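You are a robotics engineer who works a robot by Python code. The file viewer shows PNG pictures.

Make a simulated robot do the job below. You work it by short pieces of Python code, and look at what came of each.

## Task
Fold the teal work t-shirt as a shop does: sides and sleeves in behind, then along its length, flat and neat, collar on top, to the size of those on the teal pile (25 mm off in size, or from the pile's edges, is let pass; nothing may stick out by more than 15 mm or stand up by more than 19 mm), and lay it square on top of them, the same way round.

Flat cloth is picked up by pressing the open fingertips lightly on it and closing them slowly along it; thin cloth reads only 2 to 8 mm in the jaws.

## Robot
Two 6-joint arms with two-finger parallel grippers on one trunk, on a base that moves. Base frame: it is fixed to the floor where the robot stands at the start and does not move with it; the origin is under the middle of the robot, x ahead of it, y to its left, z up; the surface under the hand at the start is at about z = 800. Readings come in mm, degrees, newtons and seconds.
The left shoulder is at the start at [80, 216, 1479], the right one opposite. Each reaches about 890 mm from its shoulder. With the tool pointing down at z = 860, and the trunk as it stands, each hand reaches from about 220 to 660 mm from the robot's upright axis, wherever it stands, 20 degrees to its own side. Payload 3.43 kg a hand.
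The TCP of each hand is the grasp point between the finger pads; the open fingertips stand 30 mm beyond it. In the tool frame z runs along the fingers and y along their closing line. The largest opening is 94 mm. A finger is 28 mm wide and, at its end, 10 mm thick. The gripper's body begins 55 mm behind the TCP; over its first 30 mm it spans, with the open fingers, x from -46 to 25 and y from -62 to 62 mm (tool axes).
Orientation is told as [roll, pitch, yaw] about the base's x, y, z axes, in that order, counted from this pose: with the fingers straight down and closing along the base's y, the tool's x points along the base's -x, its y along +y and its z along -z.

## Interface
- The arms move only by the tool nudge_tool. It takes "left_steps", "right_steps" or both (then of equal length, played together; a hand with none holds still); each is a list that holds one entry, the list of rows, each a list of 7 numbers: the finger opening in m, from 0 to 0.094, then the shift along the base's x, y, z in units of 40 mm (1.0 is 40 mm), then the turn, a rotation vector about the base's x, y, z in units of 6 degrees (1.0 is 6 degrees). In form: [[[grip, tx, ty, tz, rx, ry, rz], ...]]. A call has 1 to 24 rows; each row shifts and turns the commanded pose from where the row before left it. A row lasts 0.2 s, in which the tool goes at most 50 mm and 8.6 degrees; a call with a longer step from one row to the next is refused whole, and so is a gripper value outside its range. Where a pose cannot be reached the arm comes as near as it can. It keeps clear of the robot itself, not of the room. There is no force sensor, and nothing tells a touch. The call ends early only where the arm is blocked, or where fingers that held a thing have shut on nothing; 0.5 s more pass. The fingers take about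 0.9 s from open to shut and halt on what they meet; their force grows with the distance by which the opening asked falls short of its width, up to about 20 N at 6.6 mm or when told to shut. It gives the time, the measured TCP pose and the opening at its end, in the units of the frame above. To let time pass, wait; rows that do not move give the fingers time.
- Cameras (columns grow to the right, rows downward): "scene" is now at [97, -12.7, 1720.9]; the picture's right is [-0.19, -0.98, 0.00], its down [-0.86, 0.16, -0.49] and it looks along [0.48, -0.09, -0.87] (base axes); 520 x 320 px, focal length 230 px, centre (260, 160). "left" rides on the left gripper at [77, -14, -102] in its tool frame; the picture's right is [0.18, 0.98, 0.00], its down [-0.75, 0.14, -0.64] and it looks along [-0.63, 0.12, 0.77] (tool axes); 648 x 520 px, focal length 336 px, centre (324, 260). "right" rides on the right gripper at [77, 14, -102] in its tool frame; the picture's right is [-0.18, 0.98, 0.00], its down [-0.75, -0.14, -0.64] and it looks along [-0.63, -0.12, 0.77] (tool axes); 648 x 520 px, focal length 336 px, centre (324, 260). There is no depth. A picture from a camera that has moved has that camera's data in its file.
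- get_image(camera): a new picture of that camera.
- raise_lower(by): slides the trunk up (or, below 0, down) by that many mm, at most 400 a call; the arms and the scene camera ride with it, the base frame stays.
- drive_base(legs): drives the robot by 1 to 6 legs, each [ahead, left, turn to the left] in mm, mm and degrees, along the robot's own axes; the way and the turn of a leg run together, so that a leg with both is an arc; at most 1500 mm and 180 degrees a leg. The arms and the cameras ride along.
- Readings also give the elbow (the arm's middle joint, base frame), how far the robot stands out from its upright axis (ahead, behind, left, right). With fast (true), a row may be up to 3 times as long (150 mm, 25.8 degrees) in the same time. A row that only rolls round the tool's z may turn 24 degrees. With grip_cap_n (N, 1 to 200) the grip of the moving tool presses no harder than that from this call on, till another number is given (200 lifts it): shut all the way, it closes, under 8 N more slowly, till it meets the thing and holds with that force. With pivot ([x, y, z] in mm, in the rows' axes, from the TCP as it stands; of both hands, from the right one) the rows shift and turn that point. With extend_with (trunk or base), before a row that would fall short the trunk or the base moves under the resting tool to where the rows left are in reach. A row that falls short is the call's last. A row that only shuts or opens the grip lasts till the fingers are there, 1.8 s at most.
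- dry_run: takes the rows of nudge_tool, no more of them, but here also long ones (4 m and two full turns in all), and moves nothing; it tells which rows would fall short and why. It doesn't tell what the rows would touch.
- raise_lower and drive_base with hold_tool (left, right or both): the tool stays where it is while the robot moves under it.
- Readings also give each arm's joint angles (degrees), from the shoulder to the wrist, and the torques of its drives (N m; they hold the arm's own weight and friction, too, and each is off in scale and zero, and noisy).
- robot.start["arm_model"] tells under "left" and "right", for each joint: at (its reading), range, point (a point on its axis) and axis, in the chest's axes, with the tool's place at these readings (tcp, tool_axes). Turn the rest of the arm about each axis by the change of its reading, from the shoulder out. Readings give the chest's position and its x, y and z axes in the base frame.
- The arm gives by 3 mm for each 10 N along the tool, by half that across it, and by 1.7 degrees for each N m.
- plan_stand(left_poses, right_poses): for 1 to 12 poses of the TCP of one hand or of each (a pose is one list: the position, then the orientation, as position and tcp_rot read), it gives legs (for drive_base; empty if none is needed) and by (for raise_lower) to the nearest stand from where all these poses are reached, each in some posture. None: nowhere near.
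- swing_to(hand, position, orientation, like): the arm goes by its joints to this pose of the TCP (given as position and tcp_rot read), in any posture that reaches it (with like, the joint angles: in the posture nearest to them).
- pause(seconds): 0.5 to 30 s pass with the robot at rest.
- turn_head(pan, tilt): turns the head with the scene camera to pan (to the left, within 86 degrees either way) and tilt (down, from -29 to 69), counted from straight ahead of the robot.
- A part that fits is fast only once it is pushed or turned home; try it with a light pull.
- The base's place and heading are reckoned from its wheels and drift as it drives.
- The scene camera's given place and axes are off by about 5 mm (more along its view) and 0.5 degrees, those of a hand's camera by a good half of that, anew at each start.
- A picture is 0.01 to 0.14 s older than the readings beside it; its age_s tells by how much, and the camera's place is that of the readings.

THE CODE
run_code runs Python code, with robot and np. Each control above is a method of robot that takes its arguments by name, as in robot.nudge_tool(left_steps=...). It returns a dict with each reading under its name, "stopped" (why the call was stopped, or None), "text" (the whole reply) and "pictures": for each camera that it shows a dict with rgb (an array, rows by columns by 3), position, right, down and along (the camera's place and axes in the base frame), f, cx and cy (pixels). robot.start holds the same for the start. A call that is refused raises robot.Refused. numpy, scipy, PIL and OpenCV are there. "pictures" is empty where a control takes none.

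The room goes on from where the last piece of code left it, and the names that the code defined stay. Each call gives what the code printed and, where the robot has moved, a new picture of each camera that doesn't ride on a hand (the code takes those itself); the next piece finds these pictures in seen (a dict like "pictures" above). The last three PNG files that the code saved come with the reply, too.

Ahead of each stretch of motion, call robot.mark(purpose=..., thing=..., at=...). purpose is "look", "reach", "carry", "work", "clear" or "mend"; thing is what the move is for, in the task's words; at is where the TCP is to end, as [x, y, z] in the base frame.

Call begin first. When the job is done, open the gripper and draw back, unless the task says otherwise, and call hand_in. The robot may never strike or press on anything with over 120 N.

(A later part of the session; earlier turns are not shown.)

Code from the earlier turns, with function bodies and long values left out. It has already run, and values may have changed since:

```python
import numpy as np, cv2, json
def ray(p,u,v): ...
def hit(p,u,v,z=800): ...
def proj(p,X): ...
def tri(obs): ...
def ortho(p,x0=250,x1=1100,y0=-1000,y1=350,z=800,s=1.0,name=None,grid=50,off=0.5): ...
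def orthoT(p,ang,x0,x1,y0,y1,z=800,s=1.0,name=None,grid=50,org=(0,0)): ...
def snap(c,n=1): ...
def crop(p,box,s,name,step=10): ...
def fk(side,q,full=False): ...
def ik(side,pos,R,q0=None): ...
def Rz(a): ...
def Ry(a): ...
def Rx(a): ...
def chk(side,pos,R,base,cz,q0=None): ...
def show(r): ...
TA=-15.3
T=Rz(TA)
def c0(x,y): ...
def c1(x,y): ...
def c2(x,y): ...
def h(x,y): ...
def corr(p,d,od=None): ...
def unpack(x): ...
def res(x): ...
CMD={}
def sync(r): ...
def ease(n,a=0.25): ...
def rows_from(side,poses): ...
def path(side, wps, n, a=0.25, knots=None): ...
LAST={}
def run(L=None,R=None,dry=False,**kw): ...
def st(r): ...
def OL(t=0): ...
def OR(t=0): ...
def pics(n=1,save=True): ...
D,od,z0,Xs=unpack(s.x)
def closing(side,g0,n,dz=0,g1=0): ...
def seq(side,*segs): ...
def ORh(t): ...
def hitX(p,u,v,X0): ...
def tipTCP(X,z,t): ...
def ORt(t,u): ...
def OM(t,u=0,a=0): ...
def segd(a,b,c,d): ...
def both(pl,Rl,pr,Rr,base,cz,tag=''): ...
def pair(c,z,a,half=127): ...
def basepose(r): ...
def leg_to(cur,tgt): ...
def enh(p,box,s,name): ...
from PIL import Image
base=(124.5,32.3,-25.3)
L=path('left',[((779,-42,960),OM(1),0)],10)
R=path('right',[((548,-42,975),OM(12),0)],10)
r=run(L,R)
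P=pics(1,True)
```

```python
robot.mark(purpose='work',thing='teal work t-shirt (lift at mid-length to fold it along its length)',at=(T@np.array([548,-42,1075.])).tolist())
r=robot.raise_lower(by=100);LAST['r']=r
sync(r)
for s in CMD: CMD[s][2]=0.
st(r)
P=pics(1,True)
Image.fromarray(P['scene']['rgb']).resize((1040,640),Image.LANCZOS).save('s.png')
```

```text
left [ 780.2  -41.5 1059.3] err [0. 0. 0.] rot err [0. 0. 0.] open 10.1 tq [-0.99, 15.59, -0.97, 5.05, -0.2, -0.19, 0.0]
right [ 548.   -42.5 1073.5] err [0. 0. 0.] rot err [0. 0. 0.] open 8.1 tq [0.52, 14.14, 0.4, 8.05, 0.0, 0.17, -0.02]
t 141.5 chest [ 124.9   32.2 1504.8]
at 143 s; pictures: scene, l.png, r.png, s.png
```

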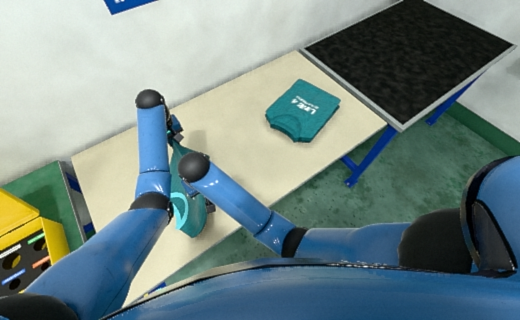

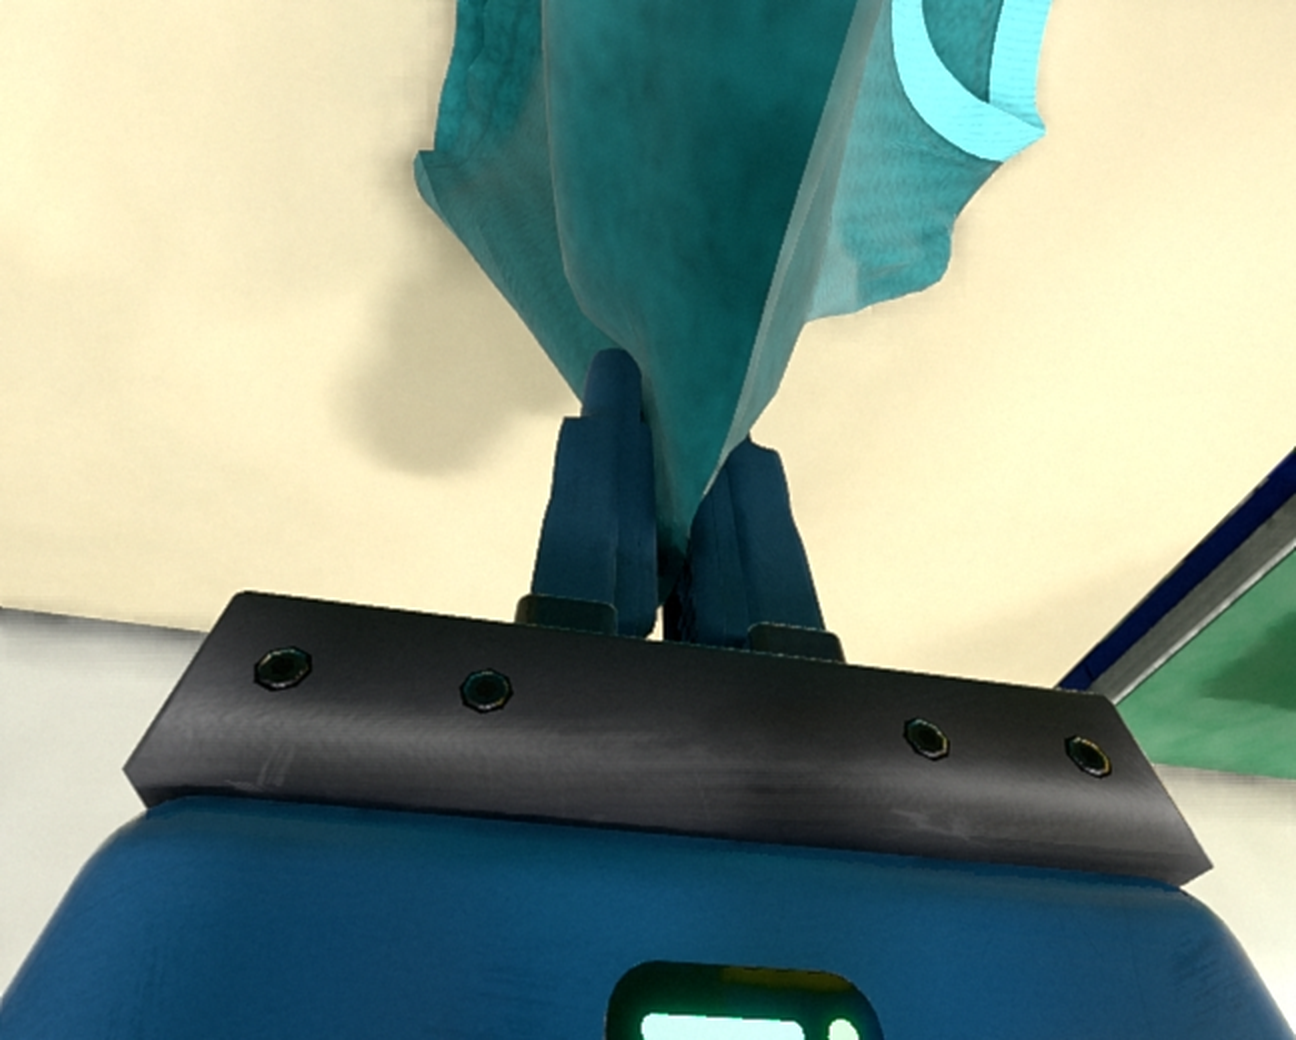

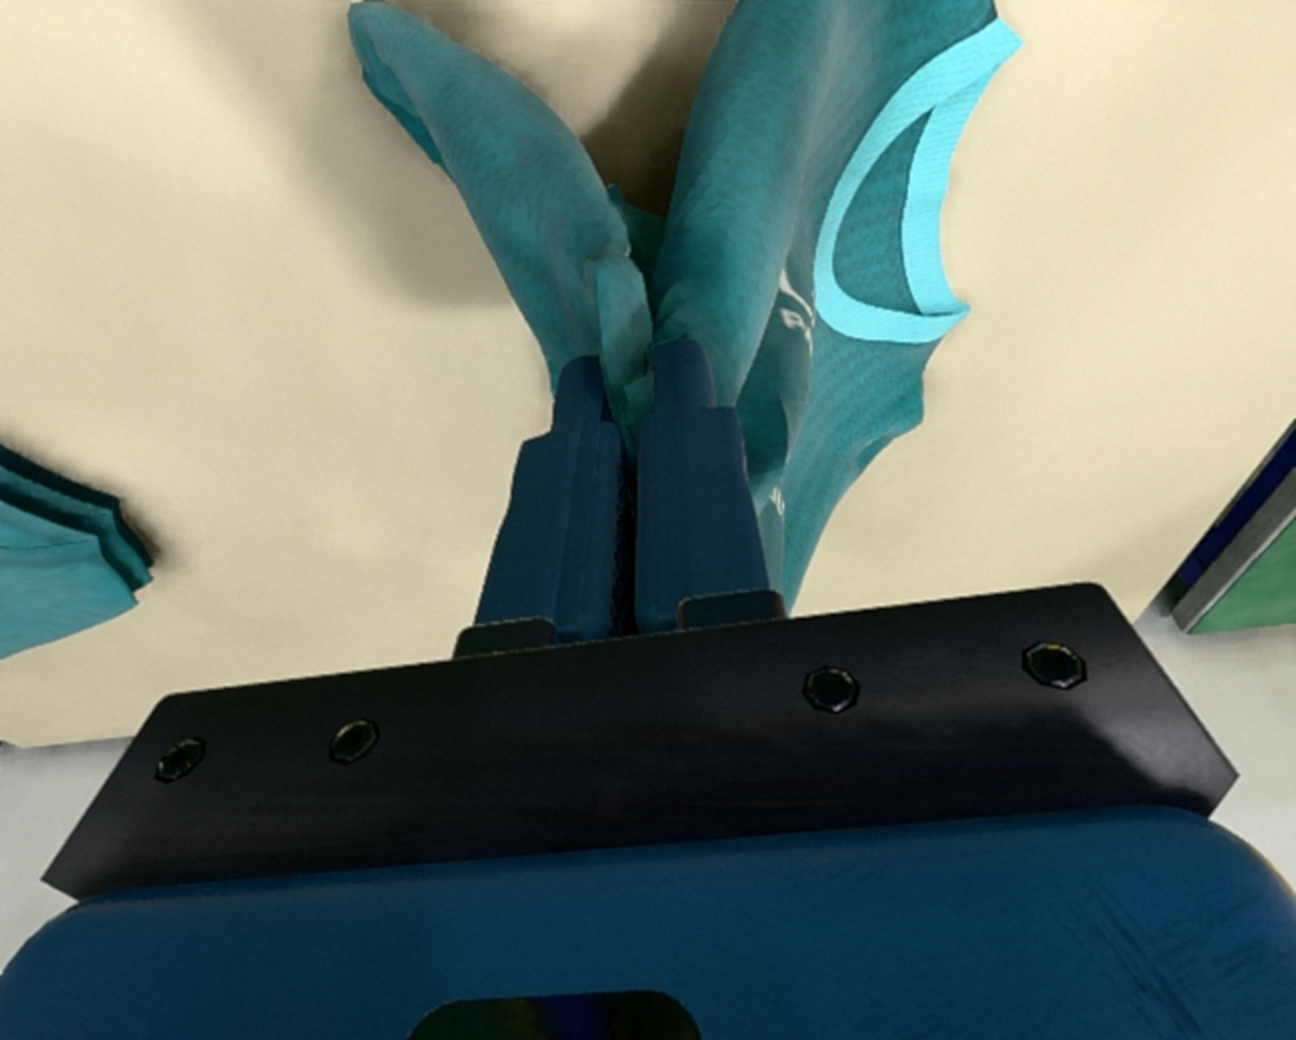

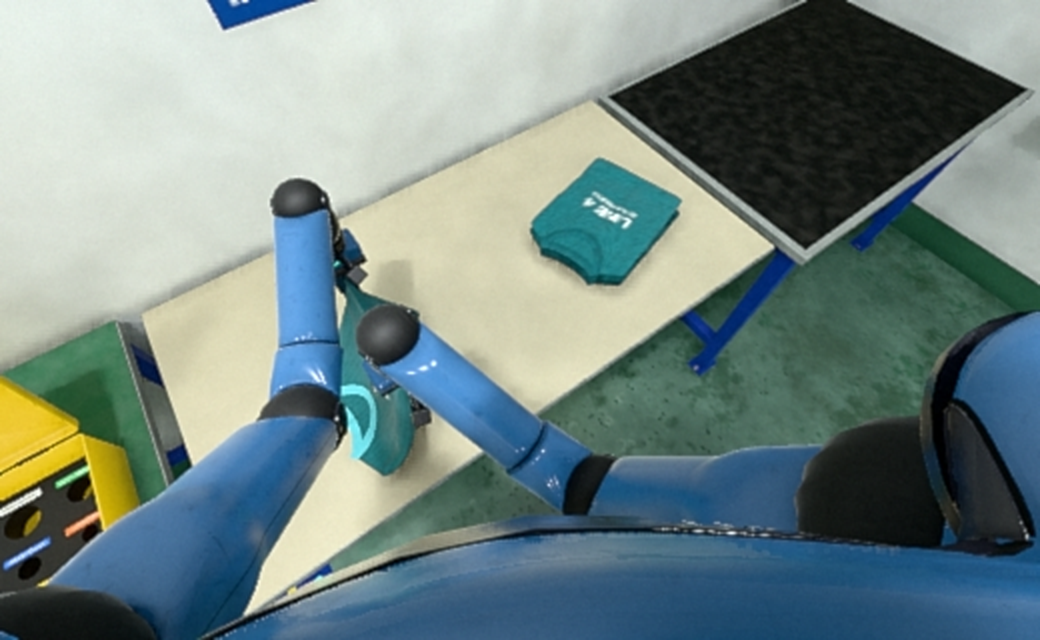

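```python
def H(c,u,v,z=805,sc=2): return (T.T@hit(P[c],u/sc,v/sc,z)).round()
print('L cam: far hem corner',H('left',418,155),' hem',H('left',437,150),H('left',457,5))
print('L cam: far collar tip',H('left',1045,132),'shoulder corner',H('left',945,280),H('left',810,322))
print('R cam: near hem corner',H('right',352,8),H('right',365,85),H('right',438,162))
print('R cam: collar tips',H('right',1021,42),H('right',970,310),'far shoulder',H('right',922,424))
print('R cam: bit between',H('right',615,185),H('right',660,215))
print('scene near shoulder',H('scene',385,476))
for c in ('left','right'): print(c,(T.T@np.array(P[c]['position'])).round())
enh(P['right'],(220,0,420,200),5,'a.png')
enh(P['scene'],(150,130,250,250),8,'b.png')
```

```text
L cam: far hem corner [ 801. -152.  805.]  hem [ 797. -143.  805.] [ 740. -134.  805.]
L cam: far collar tip [737. 135. 805.] shoulder corner [810. 122. 805.] [846.  60. 805.]
R cam: near hem corner [ 523. -155.  805.] [ 550. -164.  805.] [ 589. -146.  805.]
R cam: collar tips [592. 132. 805.] [737. 136. 805.] far shoulder [832. 119. 805.]
R cam: bit between [618. -62. 805.] [638. -42. 805.]
scene near shoulder [519.  92. 805.]
left [ 703.  -58. 1159.]
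right [ 455.  -29. 1157.]
at 143 s; pictures: a.png, b.png
```

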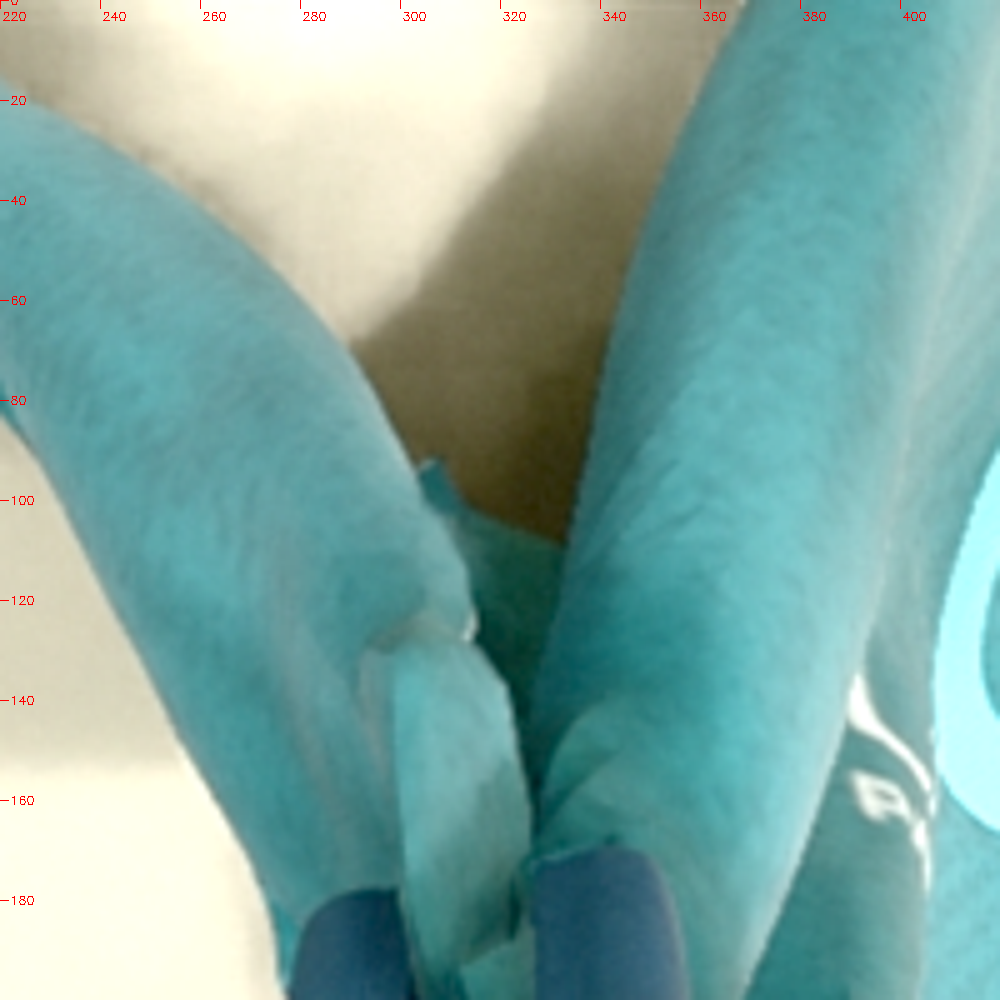

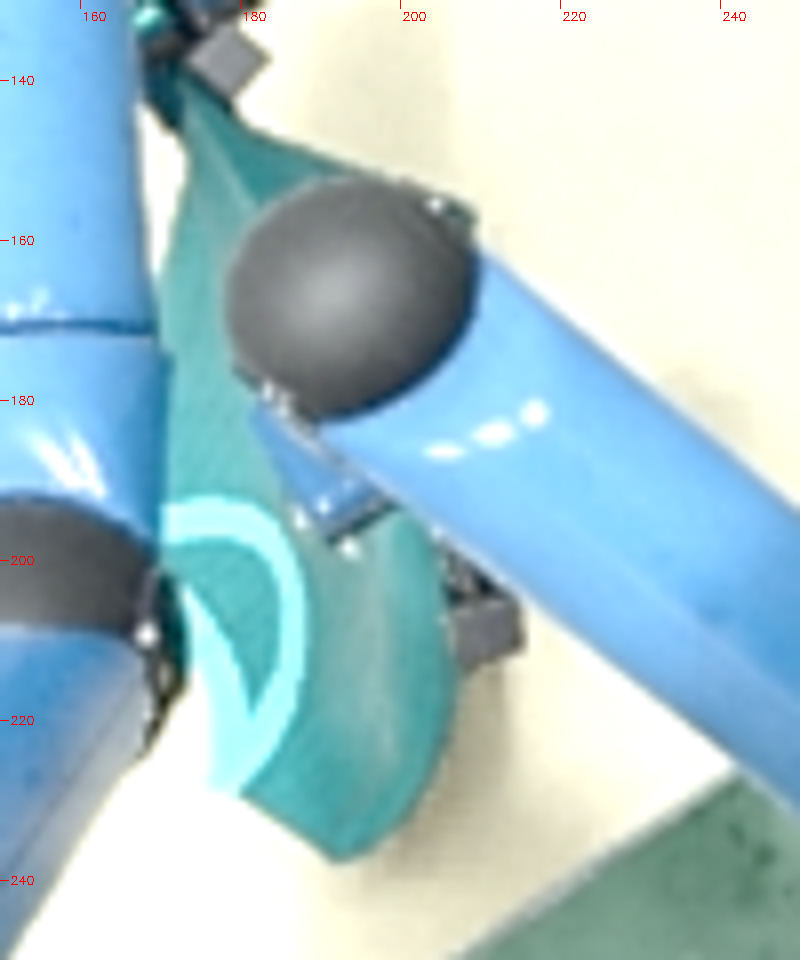

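```python
import os,time
print(os.getcwd())
for f in sorted(os.listdir('.'),key=os.path.getmtime): print(f,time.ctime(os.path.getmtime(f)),os.path.getsize(f))
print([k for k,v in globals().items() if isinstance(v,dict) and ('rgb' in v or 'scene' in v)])
p0=corr(robot.start['pictures']['scene'],D['scene'])
orthoT(p0,TA,300,1150,-450,450,z=803,s=1.2,name='a.png',grid=50)
```

```text
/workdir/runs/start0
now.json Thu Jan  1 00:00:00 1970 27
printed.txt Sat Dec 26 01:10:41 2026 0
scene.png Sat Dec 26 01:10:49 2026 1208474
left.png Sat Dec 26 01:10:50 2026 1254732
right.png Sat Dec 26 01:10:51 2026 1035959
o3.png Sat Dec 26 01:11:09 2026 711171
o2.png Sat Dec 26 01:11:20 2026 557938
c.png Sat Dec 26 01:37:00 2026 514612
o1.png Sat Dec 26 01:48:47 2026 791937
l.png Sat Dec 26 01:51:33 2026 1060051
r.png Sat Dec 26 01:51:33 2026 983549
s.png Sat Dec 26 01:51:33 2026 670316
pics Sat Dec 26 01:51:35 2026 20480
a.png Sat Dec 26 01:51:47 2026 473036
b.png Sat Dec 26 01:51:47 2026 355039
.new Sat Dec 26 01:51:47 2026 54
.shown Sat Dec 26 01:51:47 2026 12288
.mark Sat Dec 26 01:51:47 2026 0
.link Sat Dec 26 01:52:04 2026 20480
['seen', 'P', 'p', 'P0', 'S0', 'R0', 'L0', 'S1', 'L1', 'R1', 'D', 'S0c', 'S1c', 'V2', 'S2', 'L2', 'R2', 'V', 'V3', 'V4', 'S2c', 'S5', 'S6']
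at 143 s; pictures: a.png
```

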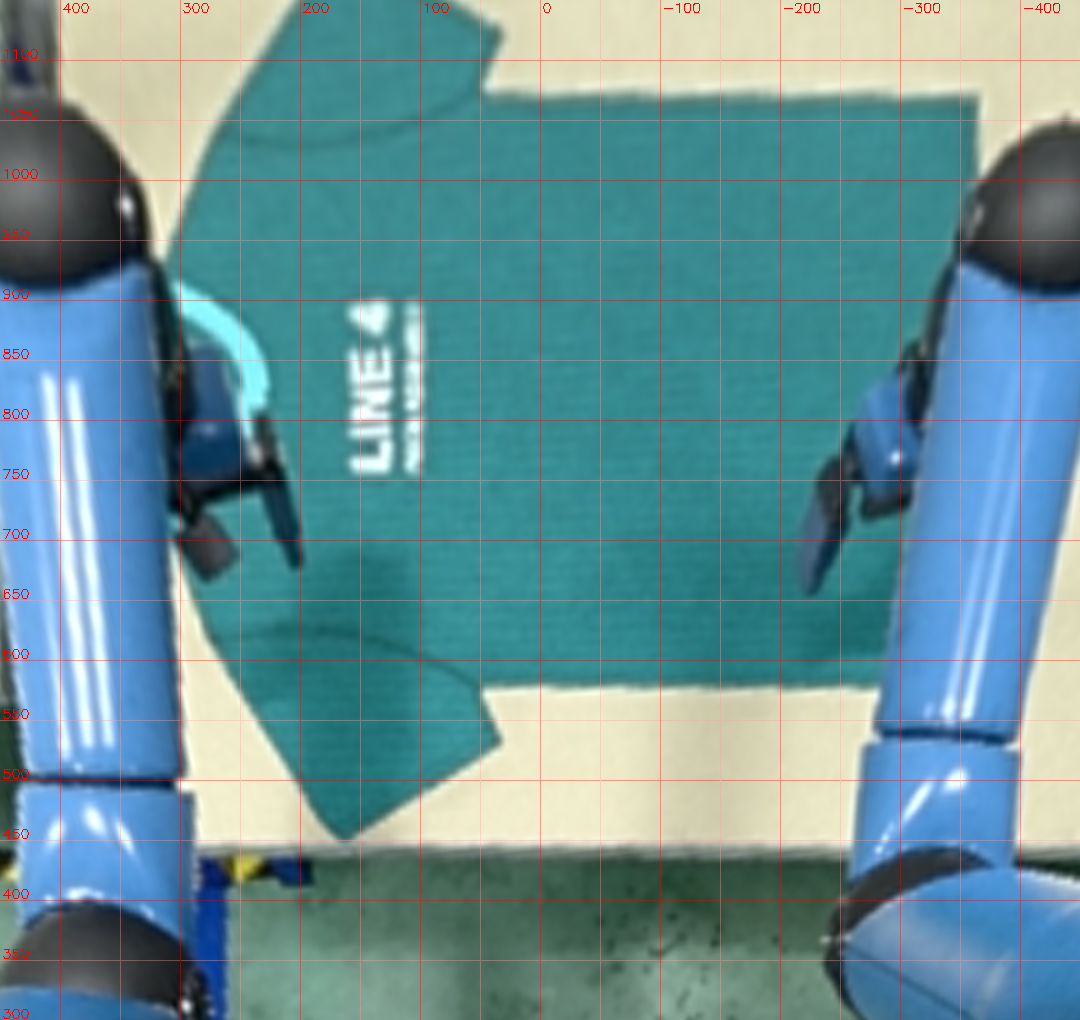

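```python
robot.mark(purpose='work',thing='teal work t-shirt (lift until the hem half hangs free)',at=(T@np.array([547,-52,1128.])).tolist())
L=path('left',[((781,-52,1114),OM(3),0)],8)
R=path('right',[((547,-52,1128),OM(14),0)],8)
run(L,R,dry=True)
r=run(L,R)
P=pics(1,True)
Image.fromarray(P['scene']['rgb']).resize((1040,640),Image.LANCZOS).save('s.png')
```

```text
every row is in reach
left [ 781.3  -52.8 1115. ] err [ 0.3 -0.8  1. ] rot err [ 0.   0.4 -0. ] open 10.1 tq [-0.92, 15.37, -0.86, 4.52, -0.06, 0.06, -0.02]
right [ 547.7  -52.5 1129. ] err [ 0.7 -0.5  1. ] rot err [-0.   0.2 -0.1] open 8.1 tq [0.81, 14.42, 0.31, 7.51, 0.01, 0.23, -0.05]
t 145.4 chest [ 125.    32.2 1504.9]
at 147 s; pictures: scene, l.png, r.png, s.png
```

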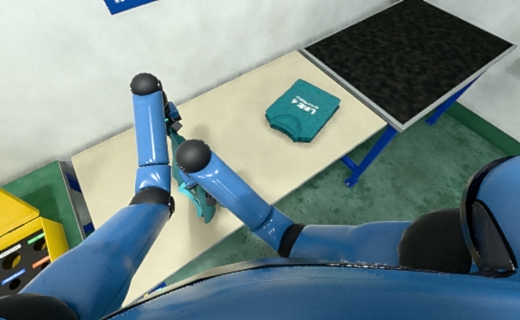

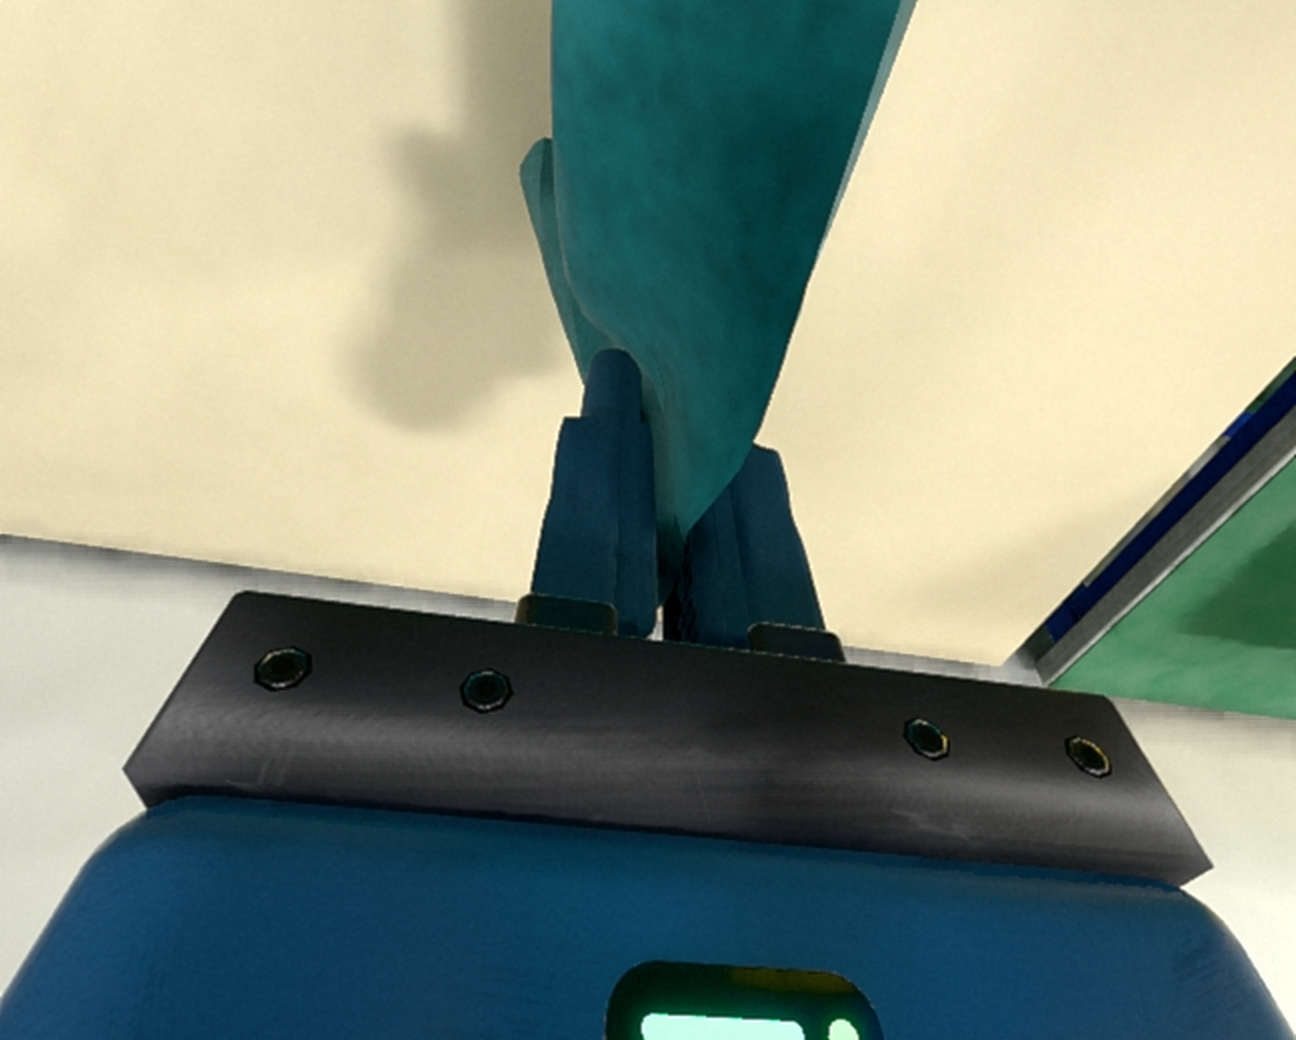

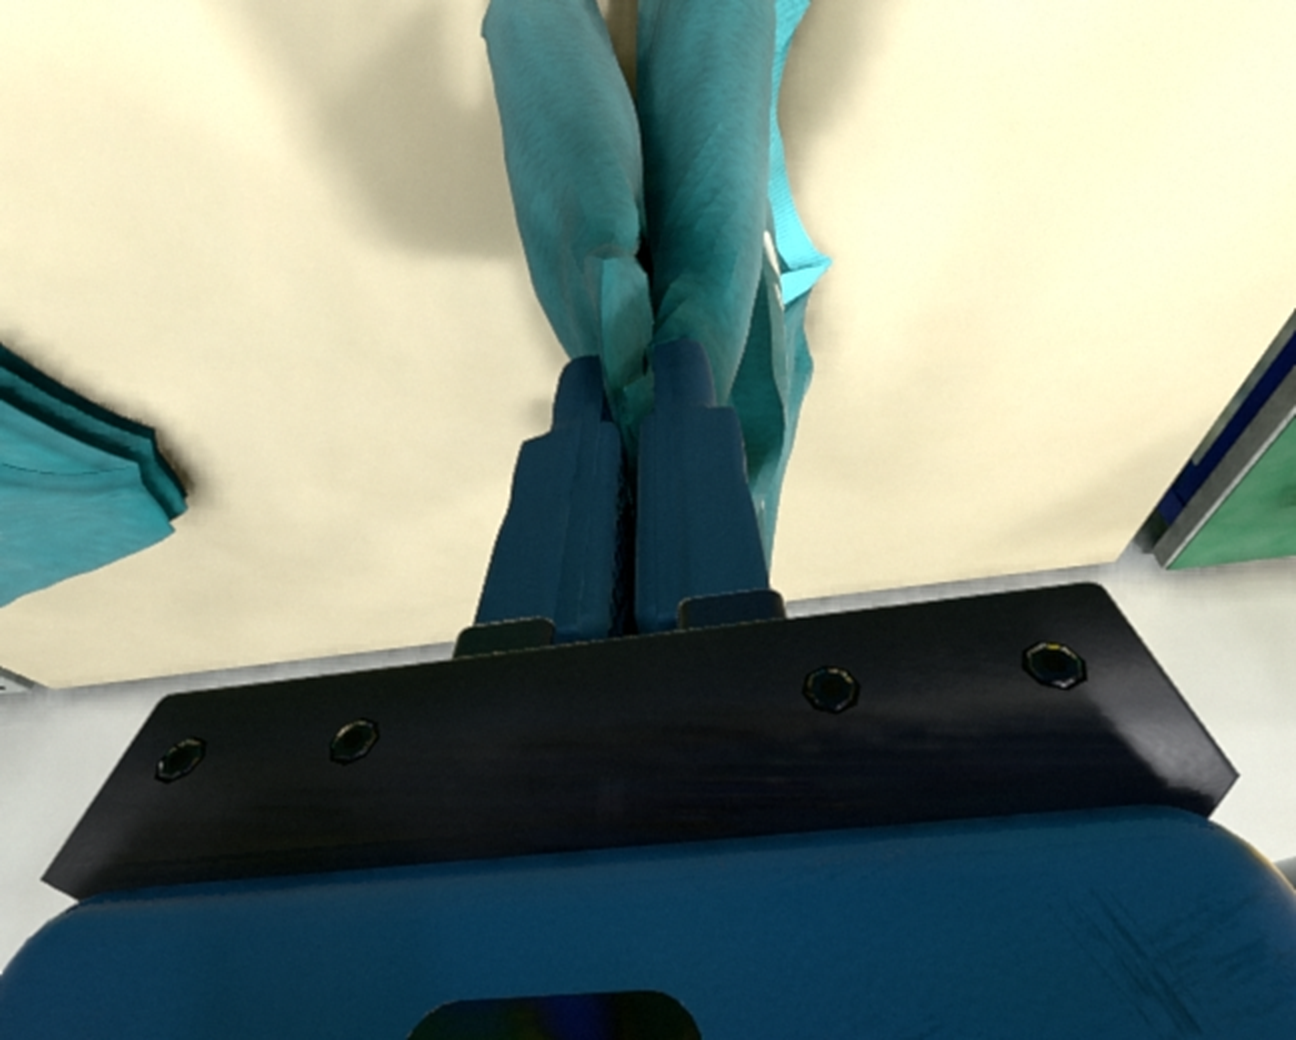

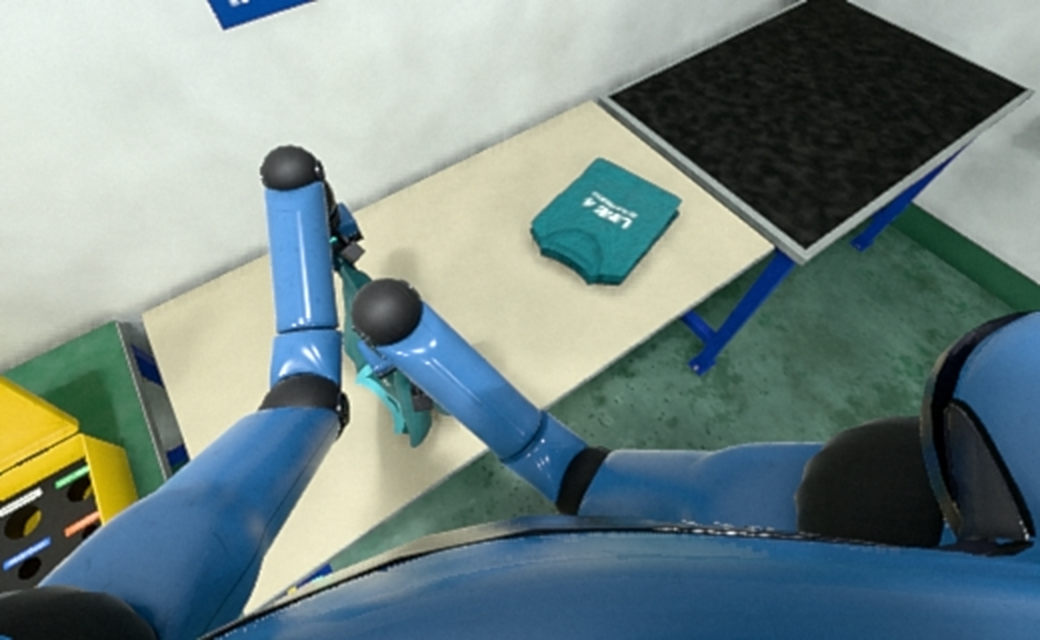

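```python
def ray(c,u,v,sc=2):
    p=P[c];d=np.array(p['right'])*(u/sc-p['cx'])/p['f']+np.array(p['down'])*(v/sc-p['cy'])/p['f']+np.array(p['along'])
    return T.T@np.array(p['position'],float),T.T@(d/np.linalg.norm(d))
def zs(c,u,v,Z=(800,820,840,860)):
    o,d=ray(c,u,v);return [(o+d*(z-o[2])/d[2]).round().tolist() for z in Z]
print('far hem',zs('left',535,140))
print('far collar tip',zs('right',830,262))
print('far shoulder',zs('right',812,360))
print('near hem',zs('right',482,35))
print('near shoulder',zs('scene',417,446))
print('near collar tip',zs('scene',396,433))
enh(P['scene'],(165,110,245,235),8,'b.png')
enh(P['right'],(220,0,440,300),3.5,'a.png')
```

```text
far hem [[809.0, -116.0, 800.0], [803.0, -113.0, 820.0], [798.0, -111.0, 840.0], [793.0, -109.0, 860.0]]
far collar tip [[739.0, 53.0, 800.0], [725.0, 48.0, 820.0], [711.0, 44.0, 840.0], [697.0, 39.0, 860.0]]
far shoulder [[824.0, 42.0, 800.0], [806.0, 38.0, 820.0], [788.0, 34.0, 840.0], [770.0, 30.0, 860.0]]
near hem [[568.0, -129.0, 800.0], [562.0, -124.0, 820.0], [557.0, -120.0, 840.0], [551.0, -115.0, 860.0]]
near shoulder [[536.0, 11.0, 800.0], [529.0, 10.0, 820.0], [522.0, 10.0, 840.0], [515.0, 9.0, 860.0]]
near collar tip [[585.0, 33.0, 800.0], [578.0, 32.0, 820.0], [570.0, 31.0, 840.0], [562.0, 30.0, 860.0]]
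Traceback (most recent call last):
  File "code67", line 13, in <module>
    enh(P['right'],(220,0,440,300),3.5,'a.png')
    ~~~^^^^^^^^^^^^^^^^^^^^^^^^^^^^^^^^^^^^^^^^
  File "code54", line 5, in enh
    q=dict(p);g=p['rgb'].astype(float);q['rgb']=np.clip((g/190)**0.7*255,0,255).astype(np.uint8);crop(q,box,s,name,20)
                                                                                                 ~~~~^^^^^^^^^^^^^^^^^
  File "code4", line 8, in crop
    im=np.array(Image.fromarray(p['rgb']).crop(box).resize(((box[2]-box[0])*s,(box[3]-box[1])*s),Image.BICUBIC))
                ~~~~~~~~~~~~~~~~~~~~~~~~~~~~~~~~~~~~~~~~~~^^^^^^^^^^^^^^^^^^^^^^^^^^^^^^^^^^^^^^^^^^^^^^^^^^^^^
TypeError: 'float' object cannot be interpreted as an integer
at 147 s; pictures: b.png
```

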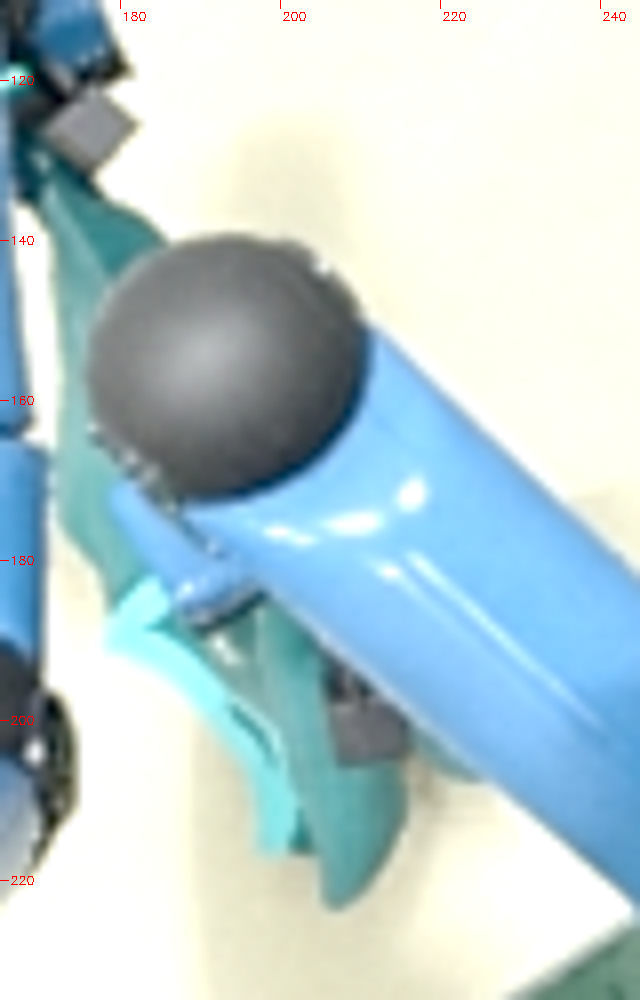

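```python
AX=np.array([0.269,-0.963,0]);AN=15.4
CF=np.array([813,-836,0.])
def keyp(s,z,u,tl=2,tr=12,half=117,dzr=12,a=AN,c=None):
    c=(CF if c is None else c)+s*AX
    pl,pr=pair(c,z,a,half);pr=pr+np.array([0,0,dzr])
    return pl,OM(tl,u,a),pr,OM(tr,u,a)
def evalp(K,base,cz,q=None):
    pl,Rl,pr,Rr=K
    ql,el,_,_=chk('left',pl,Rl,base,cz);qr,er,_,_=chk('right',pr,Rr,base,cz)
    tl,_,a=fk('left',ql,True);tr,_,b=fk('right',qr,True)
    A=[a[1],a[3],a[5],tl];B=[b[1],b[3],b[5],tr]
    dm=min(segd(A[i],A[i+1],B[j],B[j+1]) for i in range(3) for j in range(3))
    return el,er,dm,ql,qr
t0=time.time();res=[]
for X in (260,300):
  for Y in (-380,-440,-500,-560):
    for h in (-45,-55,-65,-75):
      for cz in (1400,1450,1500):
        e3=evalp(keyp(0,885,25),(X,Y,h),cz)
        if max(e3[:2])>3: continue
        e0=evalp(keyp(-250,1080,-5,4,14),(X,Y,h),cz)
        res.append((X,Y,h,cz,round(e0[0]),round(e0[1]),round(e0[2]),round(e3[2]),e0[4][0].round(),e3[3][3].round(),e3[4][3].round()))
print(time.time()-t0)
for x in res: print(x)
```

```text
4.044620513916016
(260, -560, -55, 1400, 60, 12, 103, 229, np.float64(-71.0), np.float64(12.0), np.float64(33.0))
(300, -560, -55, 1400, 62, 24, 107, 220, np.float64(-72.0), np.float64(43.0), np.float64(54.0))
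(300, -560, -55, 1450, 36, 0, 108, 233, np.float64(-72.0), np.float64(12.0), np.float64(38.0))
(300, -560, -65, 1400, 63, 16, 82, 207, np.float64(-78.0), np.float64(57.0), np.float64(32.0))
at 147 s; pictures: none, as the robot has not moved
```

```python
t0=time.time();res=[]
for X in (270,300):
  for Y in (-560,-590,-620,-650):
    for h in (-40,-48,-56,-64):
      for cz in (1350,1380,1410):
        e3=evalp(keyp(0,885,32,0,10,dzr=0),(X,Y,h),cz)
        if max(e3[:2])>1: continue
        e4=evalp(keyp(45,925,32,0,10,dzr=0),(X,Y,h),cz)
        e0=evalp(keyp(-170,985,0,3,13),(X,Y,h),cz)
        res.append((X,Y,h,cz,'start err',round(e0[0]),round(e0[1]),'gap',round(e0[2]),'j1',int(e0[4][0]),'j6',int(e0[3][5]),int(e0[4][5]),'end gap',round(e3[2]),'elb',int(e3[3][3]),int(e3[4][3]),'j5',int(e3[3][4]),int(e3[4][4]),'rel',round(e4[0]),round(e4[1]),int(e4[3][3]),int(e4[4][3])))
print(time.time()-t0)
for x in res: print(*x)
```

```text
5.817525625228882
270 -560 -56 1350 start err 42 0 gap 138 j1 -59 j6 -114 -112 end gap 223 elb 26 33 j5 -17 31 rel 10 0 12 18
270 -590 -56 1350 start err 43 0 gap 123 j1 -63 j6 -114 -112 end gap 209 elb 41 41 j5 -19 31 rel 0 0 25 34
270 -590 -56 1380 start err 27 0 gap 125 j1 -63 j6 -114 -107 end gap 219 elb 30 29 j5 -18 31 rel 5 0 12 17
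270 -620 -48 1350 start err 41 0 gap 122 j1 -61 j6 -114 -113 end gap 211 elb 36 59 j5 -19 32 rel 2 0 12 57
270 -620 -48 1380 start err 25 0 gap 124 j1 -61 j6 -114 -109 end gap 224 elb 20 53 j5 -18 32 rel 10 0 12 51
270 -620 -56 1350 start err 43 0 gap 107 j1 -66 j6 -114 -111 end gap 197 elb 50 46 j5 -21 32 rel 2 0 40 42
270 -620 -56 1380 start err 27 0 gap 109 j1 -66 j6 -114 -107 end gap 206 elb 43 37 j5 -20 32 rel 0 0 32 33
270 -620 -56 1410 start err 11 0 gap 112 j1 -66 j6 -114 -102 end gap 217 elb 31 17 j5 -19 32 rel 2 2 12 12
270 -650 -40 1350 start err 39 1 gap 120 j1 -59 j6 -114 -114 end gap 214 elb 27 72 j5 -19 33 rel 8 0 12 71
270 -650 -48 1350 start err 42 0 gap 107 j1 -65 j6 -114 -113 end gap 198 elb 47 62 j5 -21 33 rel 0 0 36 61
270 -650 -48 1380 start err 26 0 gap 109 j1 -65 j6 -114 -108 end gap 208 elb 38 56 j5 -20 32 rel 0 0 23 55
270 -650 -48 1410 start err 9 0 gap 111 j1 -65 j6 -114 -103 end gap 221 elb 22 48 j5 -19 32 rel 7 0 12 48
270 -650 -56 1380 start err 27 0 gap 92 j1 -70 j6 -114 -106 end gap 194 elb 51 42 j5 -21 32 rel 0 0 45 40
270 -650 -56 1410 start err 11 0 gap 94 j1 -70 j6 -114 -101 end gap 204 elb 43 29 j5 -20 32 rel 0 0 35 28
300 -560 -48 1350 start err 43 8 gap 155 j1 -54 j6 -114 -114 end gap 234 elb 12 62 j5 -15 32 rel 15 0 12 58
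300 -560 -56 1350 start err 45 1 gap 143 j1 -59 j6 -114 -114 end gap 218 elb 43 49 j5 -17 31 rel 0 0 27 44
300 -560 -56 1380 start err 29 0 gap 145 j1 -59 j6 -114 -110 end gap 227 elb 33 41 j5 -16 31 rel 4 0 12 35
300 -590 -48 1350 start err 44 6 gap 142 j1 -58 j6 -114 -114 end gap 219 elb 39 66 j5 -17 32 rel 1 0 12 63
300 -590 -48 1380 start err 28 0 gap 144 j1 -58 j6 -114 -112 end gap 229 elb 25 60 j5 -16 32 rel 9 0 12 58
300 -590 -56 1380 start err 30 0 gap 130 j1 -63 j6 -114 -110 end gap 215 elb 45 47 j5 -18 31 rel 0 0 34 43
300 -590 -56 1410 start err 13 0 gap 132 j1 -63 j6 -114 -105 end gap 224 elb 35 37 j5 -17 31 rel 0 0 12 34
300 -620 -40 1350 start err 43 10 gap 139 j1 -57 j6 -114 -114 end gap 221 elb 31 78 j5 -17 33 rel 7 0 12 77
300 -620 -48 1380 start err 29 0 gap 128 j1 -62 j6 -114 -111 end gap 216 elb 41 63 j5 -18 32 rel 0 0 27 62
300 -620 -48 1410 start err 12 0 gap 131 j1 -62 j6 -114 -106 end gap 226 elb 28 57 j5 -17 32 rel 5 0 12 56
300 -620 -56 1380 start err 30 0 gap 113 j1 -67 j6 -114 -109 end gap 204 elb 54 52 j5 -20 32 rel 3 0 45 49
300 -620 -56 1410 start err 14 0 gap 115 j1 -67 j6 -114 -104 end gap 213 elb 46 43 j5 -19 32 rel 0 0 38 41
300 -620 -64 1410 start err 14 0 gap 96 j1 -72 j6 -114 -103 end gap 201 elb 56 12 j5 -20 32 rel 0 3 51 12
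300 -650 -40 1350 start err 44 8 gap 124 j1 -61 j6 -114 -114 end gap 208 elb 44 80 j5 -19 34 rel 0 0 31 80
300 -650 -40 1380 start err 27 0 gap 126 j1 -61 j6 -114 -112 end gap 218 elb 35 75 j5 -18 33 rel 2 0 12 75
300 -650 -48 1380 start err 29 0 gap 112 j1 -66 j6 -114 -110 end gap 205 elb 51 66 j5 -20 33 rel 0 0 43 66
300 -650 -48 1410 start err 13 0 gap 114 j1 -66 j6 -114 -105 end gap 214 elb 42 59 j5 -19 32 rel 0 0 33 60
300 -650 -56 1410 start err 14 0 gap 96 j1 -71 j6 -114 -104 end gap 202 elb 54 47 j5 -20 32 rel 0 0 49 47
300 -650 -64 1410 start err 14 0 gap 76 j1 -76 j6 -114 -102 end gap 190 elb 62 29 j5 -22 32 rel 6 0 57 26
at 147 s; pictures: none, as the robot has not moved
```

```python
def show(K,base,cz,tag):
    e=evalp(K,base,cz);print(tag,'err',round(e[0],1),round(e[1],1),'gap',round(e[2]),'L',e[3].round().astype(int),'R',e[4].round().astype(int))
b0=(124.5,32.3,-25.3)
for s,z,a in ((-598,985,15.4),(-598,965,15.4),(-620,975,15.4),(-598,975,8),(-640,990,10)):
    show(keyp(s,z,0,1,11,a=a),b0,1505,f'a {s} {z} {a}')
for B in ((300,-630,-46),(300,-620,-50),(300,-640,-42)):
  for cz in (1390,1410):
    print(B,cz)
    show(keyp(-130,965,0,2,12),B,cz,' S')
    show(keyp(-60,920,18,1,11,dzr=5),B,cz,' M')
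    show(keyp(0,885,32,0,10,dzr=0),B,cz,' F')
    show(keyp(45,925,32,0,10,dzr=0),B,cz,' O')
```

```text
a -598 985 15.4 err 18.3 0.0 gap 227 L [-17  57   0  12  -1 -66  58] R [-10   9   0  96   6 -95 -29]
a -598 965 15.4 err 25.3 0.0 gap 225 L [-17  56   0  12  -1 -63  58] R [-10   9   0  92   6 -92 -30]
a -620 975 15.4 err 9.5 0.0 gap 230 L [-15  56   0  12  -1 -66  56] R [-13   7   0  96   5 -94 -27]
a -598 975 8 err 29.7 0.0 gap 217 L [-17  57   0  12  -1 -63  51] R [-13   8   0  96   4 -93 -20]
a -640 990 10 err 0.0 0.0 gap 216 L [-15  54   0  20  -1 -73  51] R [-18   5   0 101   3 -96 -17]
(300, -630, -46) 1390
 S err 11.9 0.0 gap 147 L [  25   10    0  110   -1 -115   36] R [ -57   16    0  103    1 -108   -4]
 M err 7.0 0.0 gap 179 L [  13   23    0   81  -14 -115   44] R [ -41   19    0   89   21 -102  -14]
 F err 0.0 0.0 gap 219 L [   6   43    0   38  -18 -107   54] R [-30  27   0  65  33 -99 -26]
 O err 0.0 0.0 gap 229 L [   4   55    0   20  -17 -103   58] R [ -26   31    0   65   33 -104  -27]
(300, -630, -46) 1410
 S err 0.5 0.0 gap 149 L [  25   10    0  107   -1 -115   36] R [ -57   15    0  101    1 -104   -4]
 M err 0.0 0.0 gap 184 L [  13   23    0   78  -14 -113   45] R [-41  18   0  86  21 -99 -15]
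 F err 0.0 0.0 gap 226 L [   6   46    0   28  -18 -100   56] R [-30  27   0  61  33 -95 -28]
 O err 5.0 0.0 gap 232 L [  4  57   0  12 -17 -96  60] R [ -26   31    0   61   32 -101  -29]
(300, -620, -50) 1390
 S err 12.9 0.0 gap 146 L [  29    8    0  111   -1 -115   36] R [ -59   18    0  101    1 -107   -6]
 M err 9.6 0.0 gap 178 L [  17   21    0   83  -14 -115   43] R [ -43   21    0   85   21 -101  -16]
 F err 0.0 0.0 gap 216 L [  10   40    0   42  -19 -109   53] R [-33  30   0  59  32 -97 -28]
 O err 0.0 0.0 gap 223 L [   8   50    0   31  -17 -108   56] R [ -29   35    0   58   32 -103  -29]
(300, -620, -50) 1410
 S err 1.6 0.0 gap 147 L [  29    9    0  108   -1 -115   36] R [ -59   17    0   99    1 -104   -6]
 M err 0.0 0.0 gap 183 L [  17   22    0   80  -14 -114   44] R [-43  21   0  82  21 -98 -17]
 F err 0.0 0.0 gap 222 L [  10   42    0   35  -18 -104   55] R [-33  31   0  54  32 -94 -30]
 O err 0.3 0.0 gap 234 L [  8  57   0  12 -17 -97  60] R [-29  36   0  53  32 -99 -31]
(300, -640, -42) 1390
 S err 10.5 0.0 gap 148 L [  21   11    0  108   -1 -115   36] R [ -56   15    0  105    0 -108   -1]
 M err 4.0 0.0 gap 181 L [   9   24    0   79  -14 -115   44] R [ -39   16    0   92   21 -102  -11]
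 F err 0.0 0.0 gap 222 L [   2   46    0   31  -18 -104   55] R [ -27   23    0   71   33 -100  -23]
 O err 4.1 0.0 gap 233 L [  0  59   0  12 -17 -98  59] R [ -23   28    0   71   33 -106  -24]
(300, -640, -42) 1410
 S err 0.0 0.0 gap 150 L [  21   11    0  105   -1 -115   36] R [ -56   14    0  103    0 -105   -1]
 M err 0.0 0.0 gap 185 L [   9   24    0   76  -14 -113   45] R [-39  15   0  89  21 -99 -13]
 F err 0.5 0.0 gap 234 L [  2  53   0  12 -18 -93  59] R [-27  23   0  67  33 -97 -25]
 O err 10.1 0.0 gap 231 L [  0  58   0  12 -17 -96  59] R [ -23   28    0   67   33 -103  -26]
at 147 s; pictures: none, as the robot has not moved
```

```python
ortho(P['scene'],330,780,-1120,-600,843,2,'a.png',50)
def rel2now(pos,R,B,cz,now,czn):
    p=Rz(B[2]).T@(np.array(pos)-np.array([B[0],B[1],cz]));return Rz(now[2])@p+np.array([now[0],now[1],czn]),Rz(now[2]-B[2])@R
PF=np.array([813,-861,0.]);CF=PF-33*AX
B=(300,-630,-47)
Ks=[keyp(-110,962,0,3,12),keyp(-50,918,18,1,11,dzr=5),keyp(0,885,32,0,10,dzr=0),keyp(45,925,32,0,10,dzr=0)]
L=[];R=[]
for K in Ks:
    show(K,B,1405,'')
    p,Rm=rel2now(K[0],K[1],B,1405,b0,1505);L.append((T@p,T@Rm,0.))
    p,Rm=rel2now(K[2],K[3],B,1405,b0,1505);R.append((T@p,T@Rm,0.))
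run(L,R,dry=True)
show(keyp(-600,1058,0,2,12),b0,1505,'a')
```

```text
err 0.0 0.0 gap 153 L [  24   10    0  108   -2 -115   37] R [ -56   15    0  102    1 -105   -6]
 err 0.0 0.0 gap 184 L [  13   22    0   80  -14 -115   45] R [ -41   18    0   87   21 -100  -15]
 err 0.0 0.0 gap 218 L [   7   39    0   41  -18 -107   54] R [-31  26   0  64  33 -97 -26]
 err 0.0 0.0 gap 225 L [   5   49    0   30  -17 -106   57] R [ -27   30    0   64   33 -103  -27]
every row is in reach
a err 0.0 0.0 gap 225 L [-17  50   0  39  -2 -88  58] R [ -11   10    0  108    6 -107  -27]
at 147 s; pictures: scene, a.png
```

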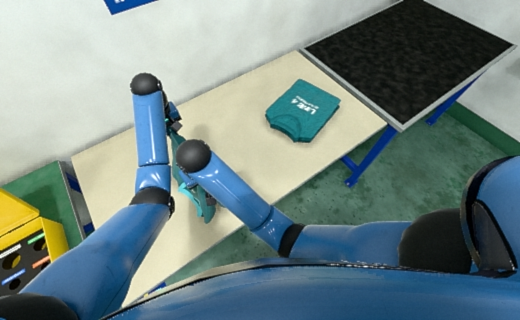

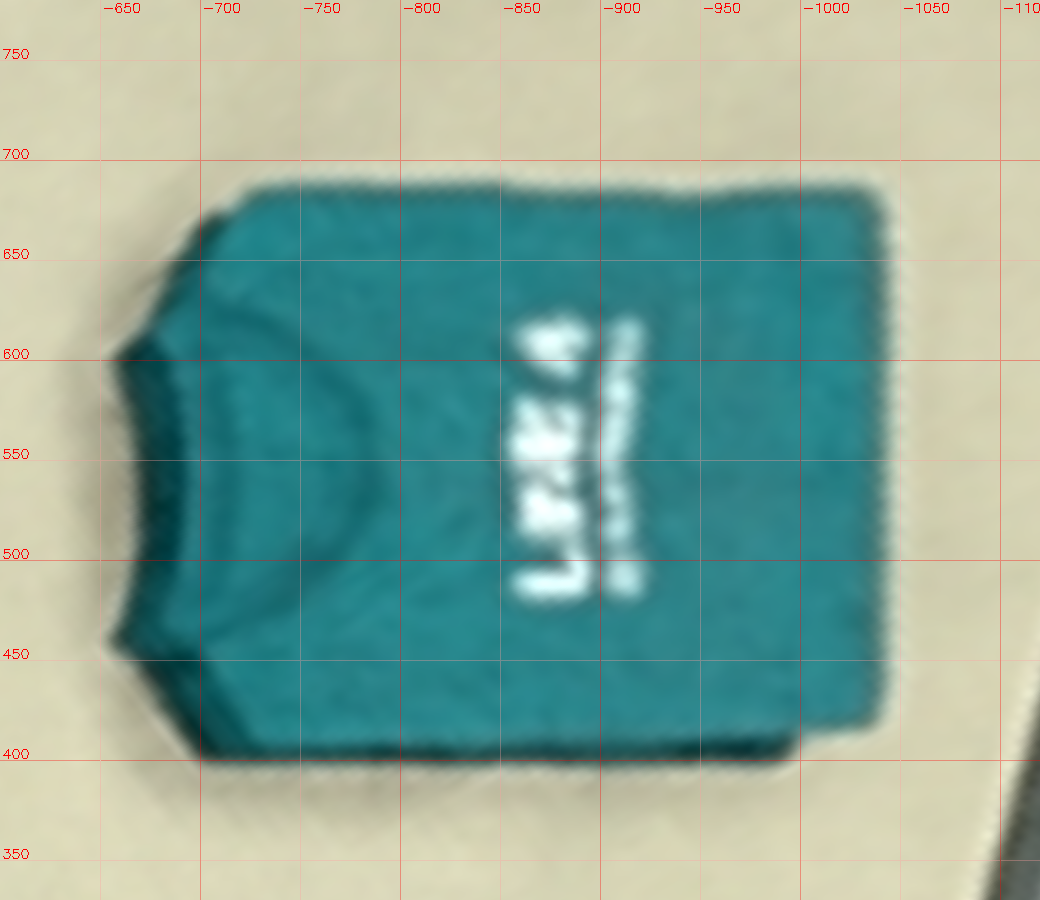

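```python
AN=15.3;AX=T.T@np.array([0,-1.,0]);PF=T.T@np.array([551,-1043,0.]);CF=PF-33*AX
def keyp(s,z,u,tl=2,tr=12,half=117,dzr=12,a=15.3,c=None):
    c=(CF if c is None else c)+s*AX
    pl,pr=pair(c,z,a,half);pr=pr+np.array([0,0,dzr])
    return pl,OM(tl,u,a),pr,OM(tr,u,a)
K=keyp(-595,1056,0,2,12,dzr=8);print(K[0],K[2])
c1=np.array([650,-170,0.]);K1=keyp(0,1104,0,2.5,13,dzr=11,a=8,c=c1)
robot.mark(purpose='carry',thing='teal work t-shirt (hem half underneath, toward the teal pile)',at=(T@K[2]).tolist())
L=path('left',[(K1[0],K1[1],0),(K[0],K[1],0)],14)
R=path('right',[(K1[2],K1[3],0),(K[2],K[3],0)],14)
print([round(np.linalg.norm(a[0]-b[0]),1) for a,b in zip(L,R)])
d=run(L,R,dry=True)
if 'every row' in d['text']:
    r=run(L,R)
    P=pics(1,True)
    Image.fromarray(P['scene']['rgb']).resize((1040,640),Image.LANCZOS).save('s.png')
```

```text
[ 753.8 -224.  1056. ] [ 528.1 -285.8 1064. ]
[np.float64(234.4), np.float64(234.4), np.float64(234.5), np.float64(234.5), np.float64(234.4), np.float64(234.3), np.float64(234.2), np.float64(234.1), np.float64(234.1), np.float64(234.0), np.float64(234.0), np.float64(234.1), np.float64(234.1), np.float64(234.1)]
every row is in reach
left [ 754.3 -224.1 1057.1] err [ 0.4 -0.1  1.1] rot err [-0.1 -0.1  0.1] open 10.0 tq [-0.76, 17.67, -1.15, 4.6, -0.05, -0.13, -0.11]
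right [ 528.3 -286.8 1064.8] err [ 0.2 -1.   0.8] rot err [-0.   0.  -0.2] open 7.9 tq [0.8, 11.76, 0.44, 7.94, 0.24, 0.14, -0.05]
t 150.0 chest [ 124.9   32.1 1504.9]
at 151 s; pictures: scene, l.png, r.png, s.png
```

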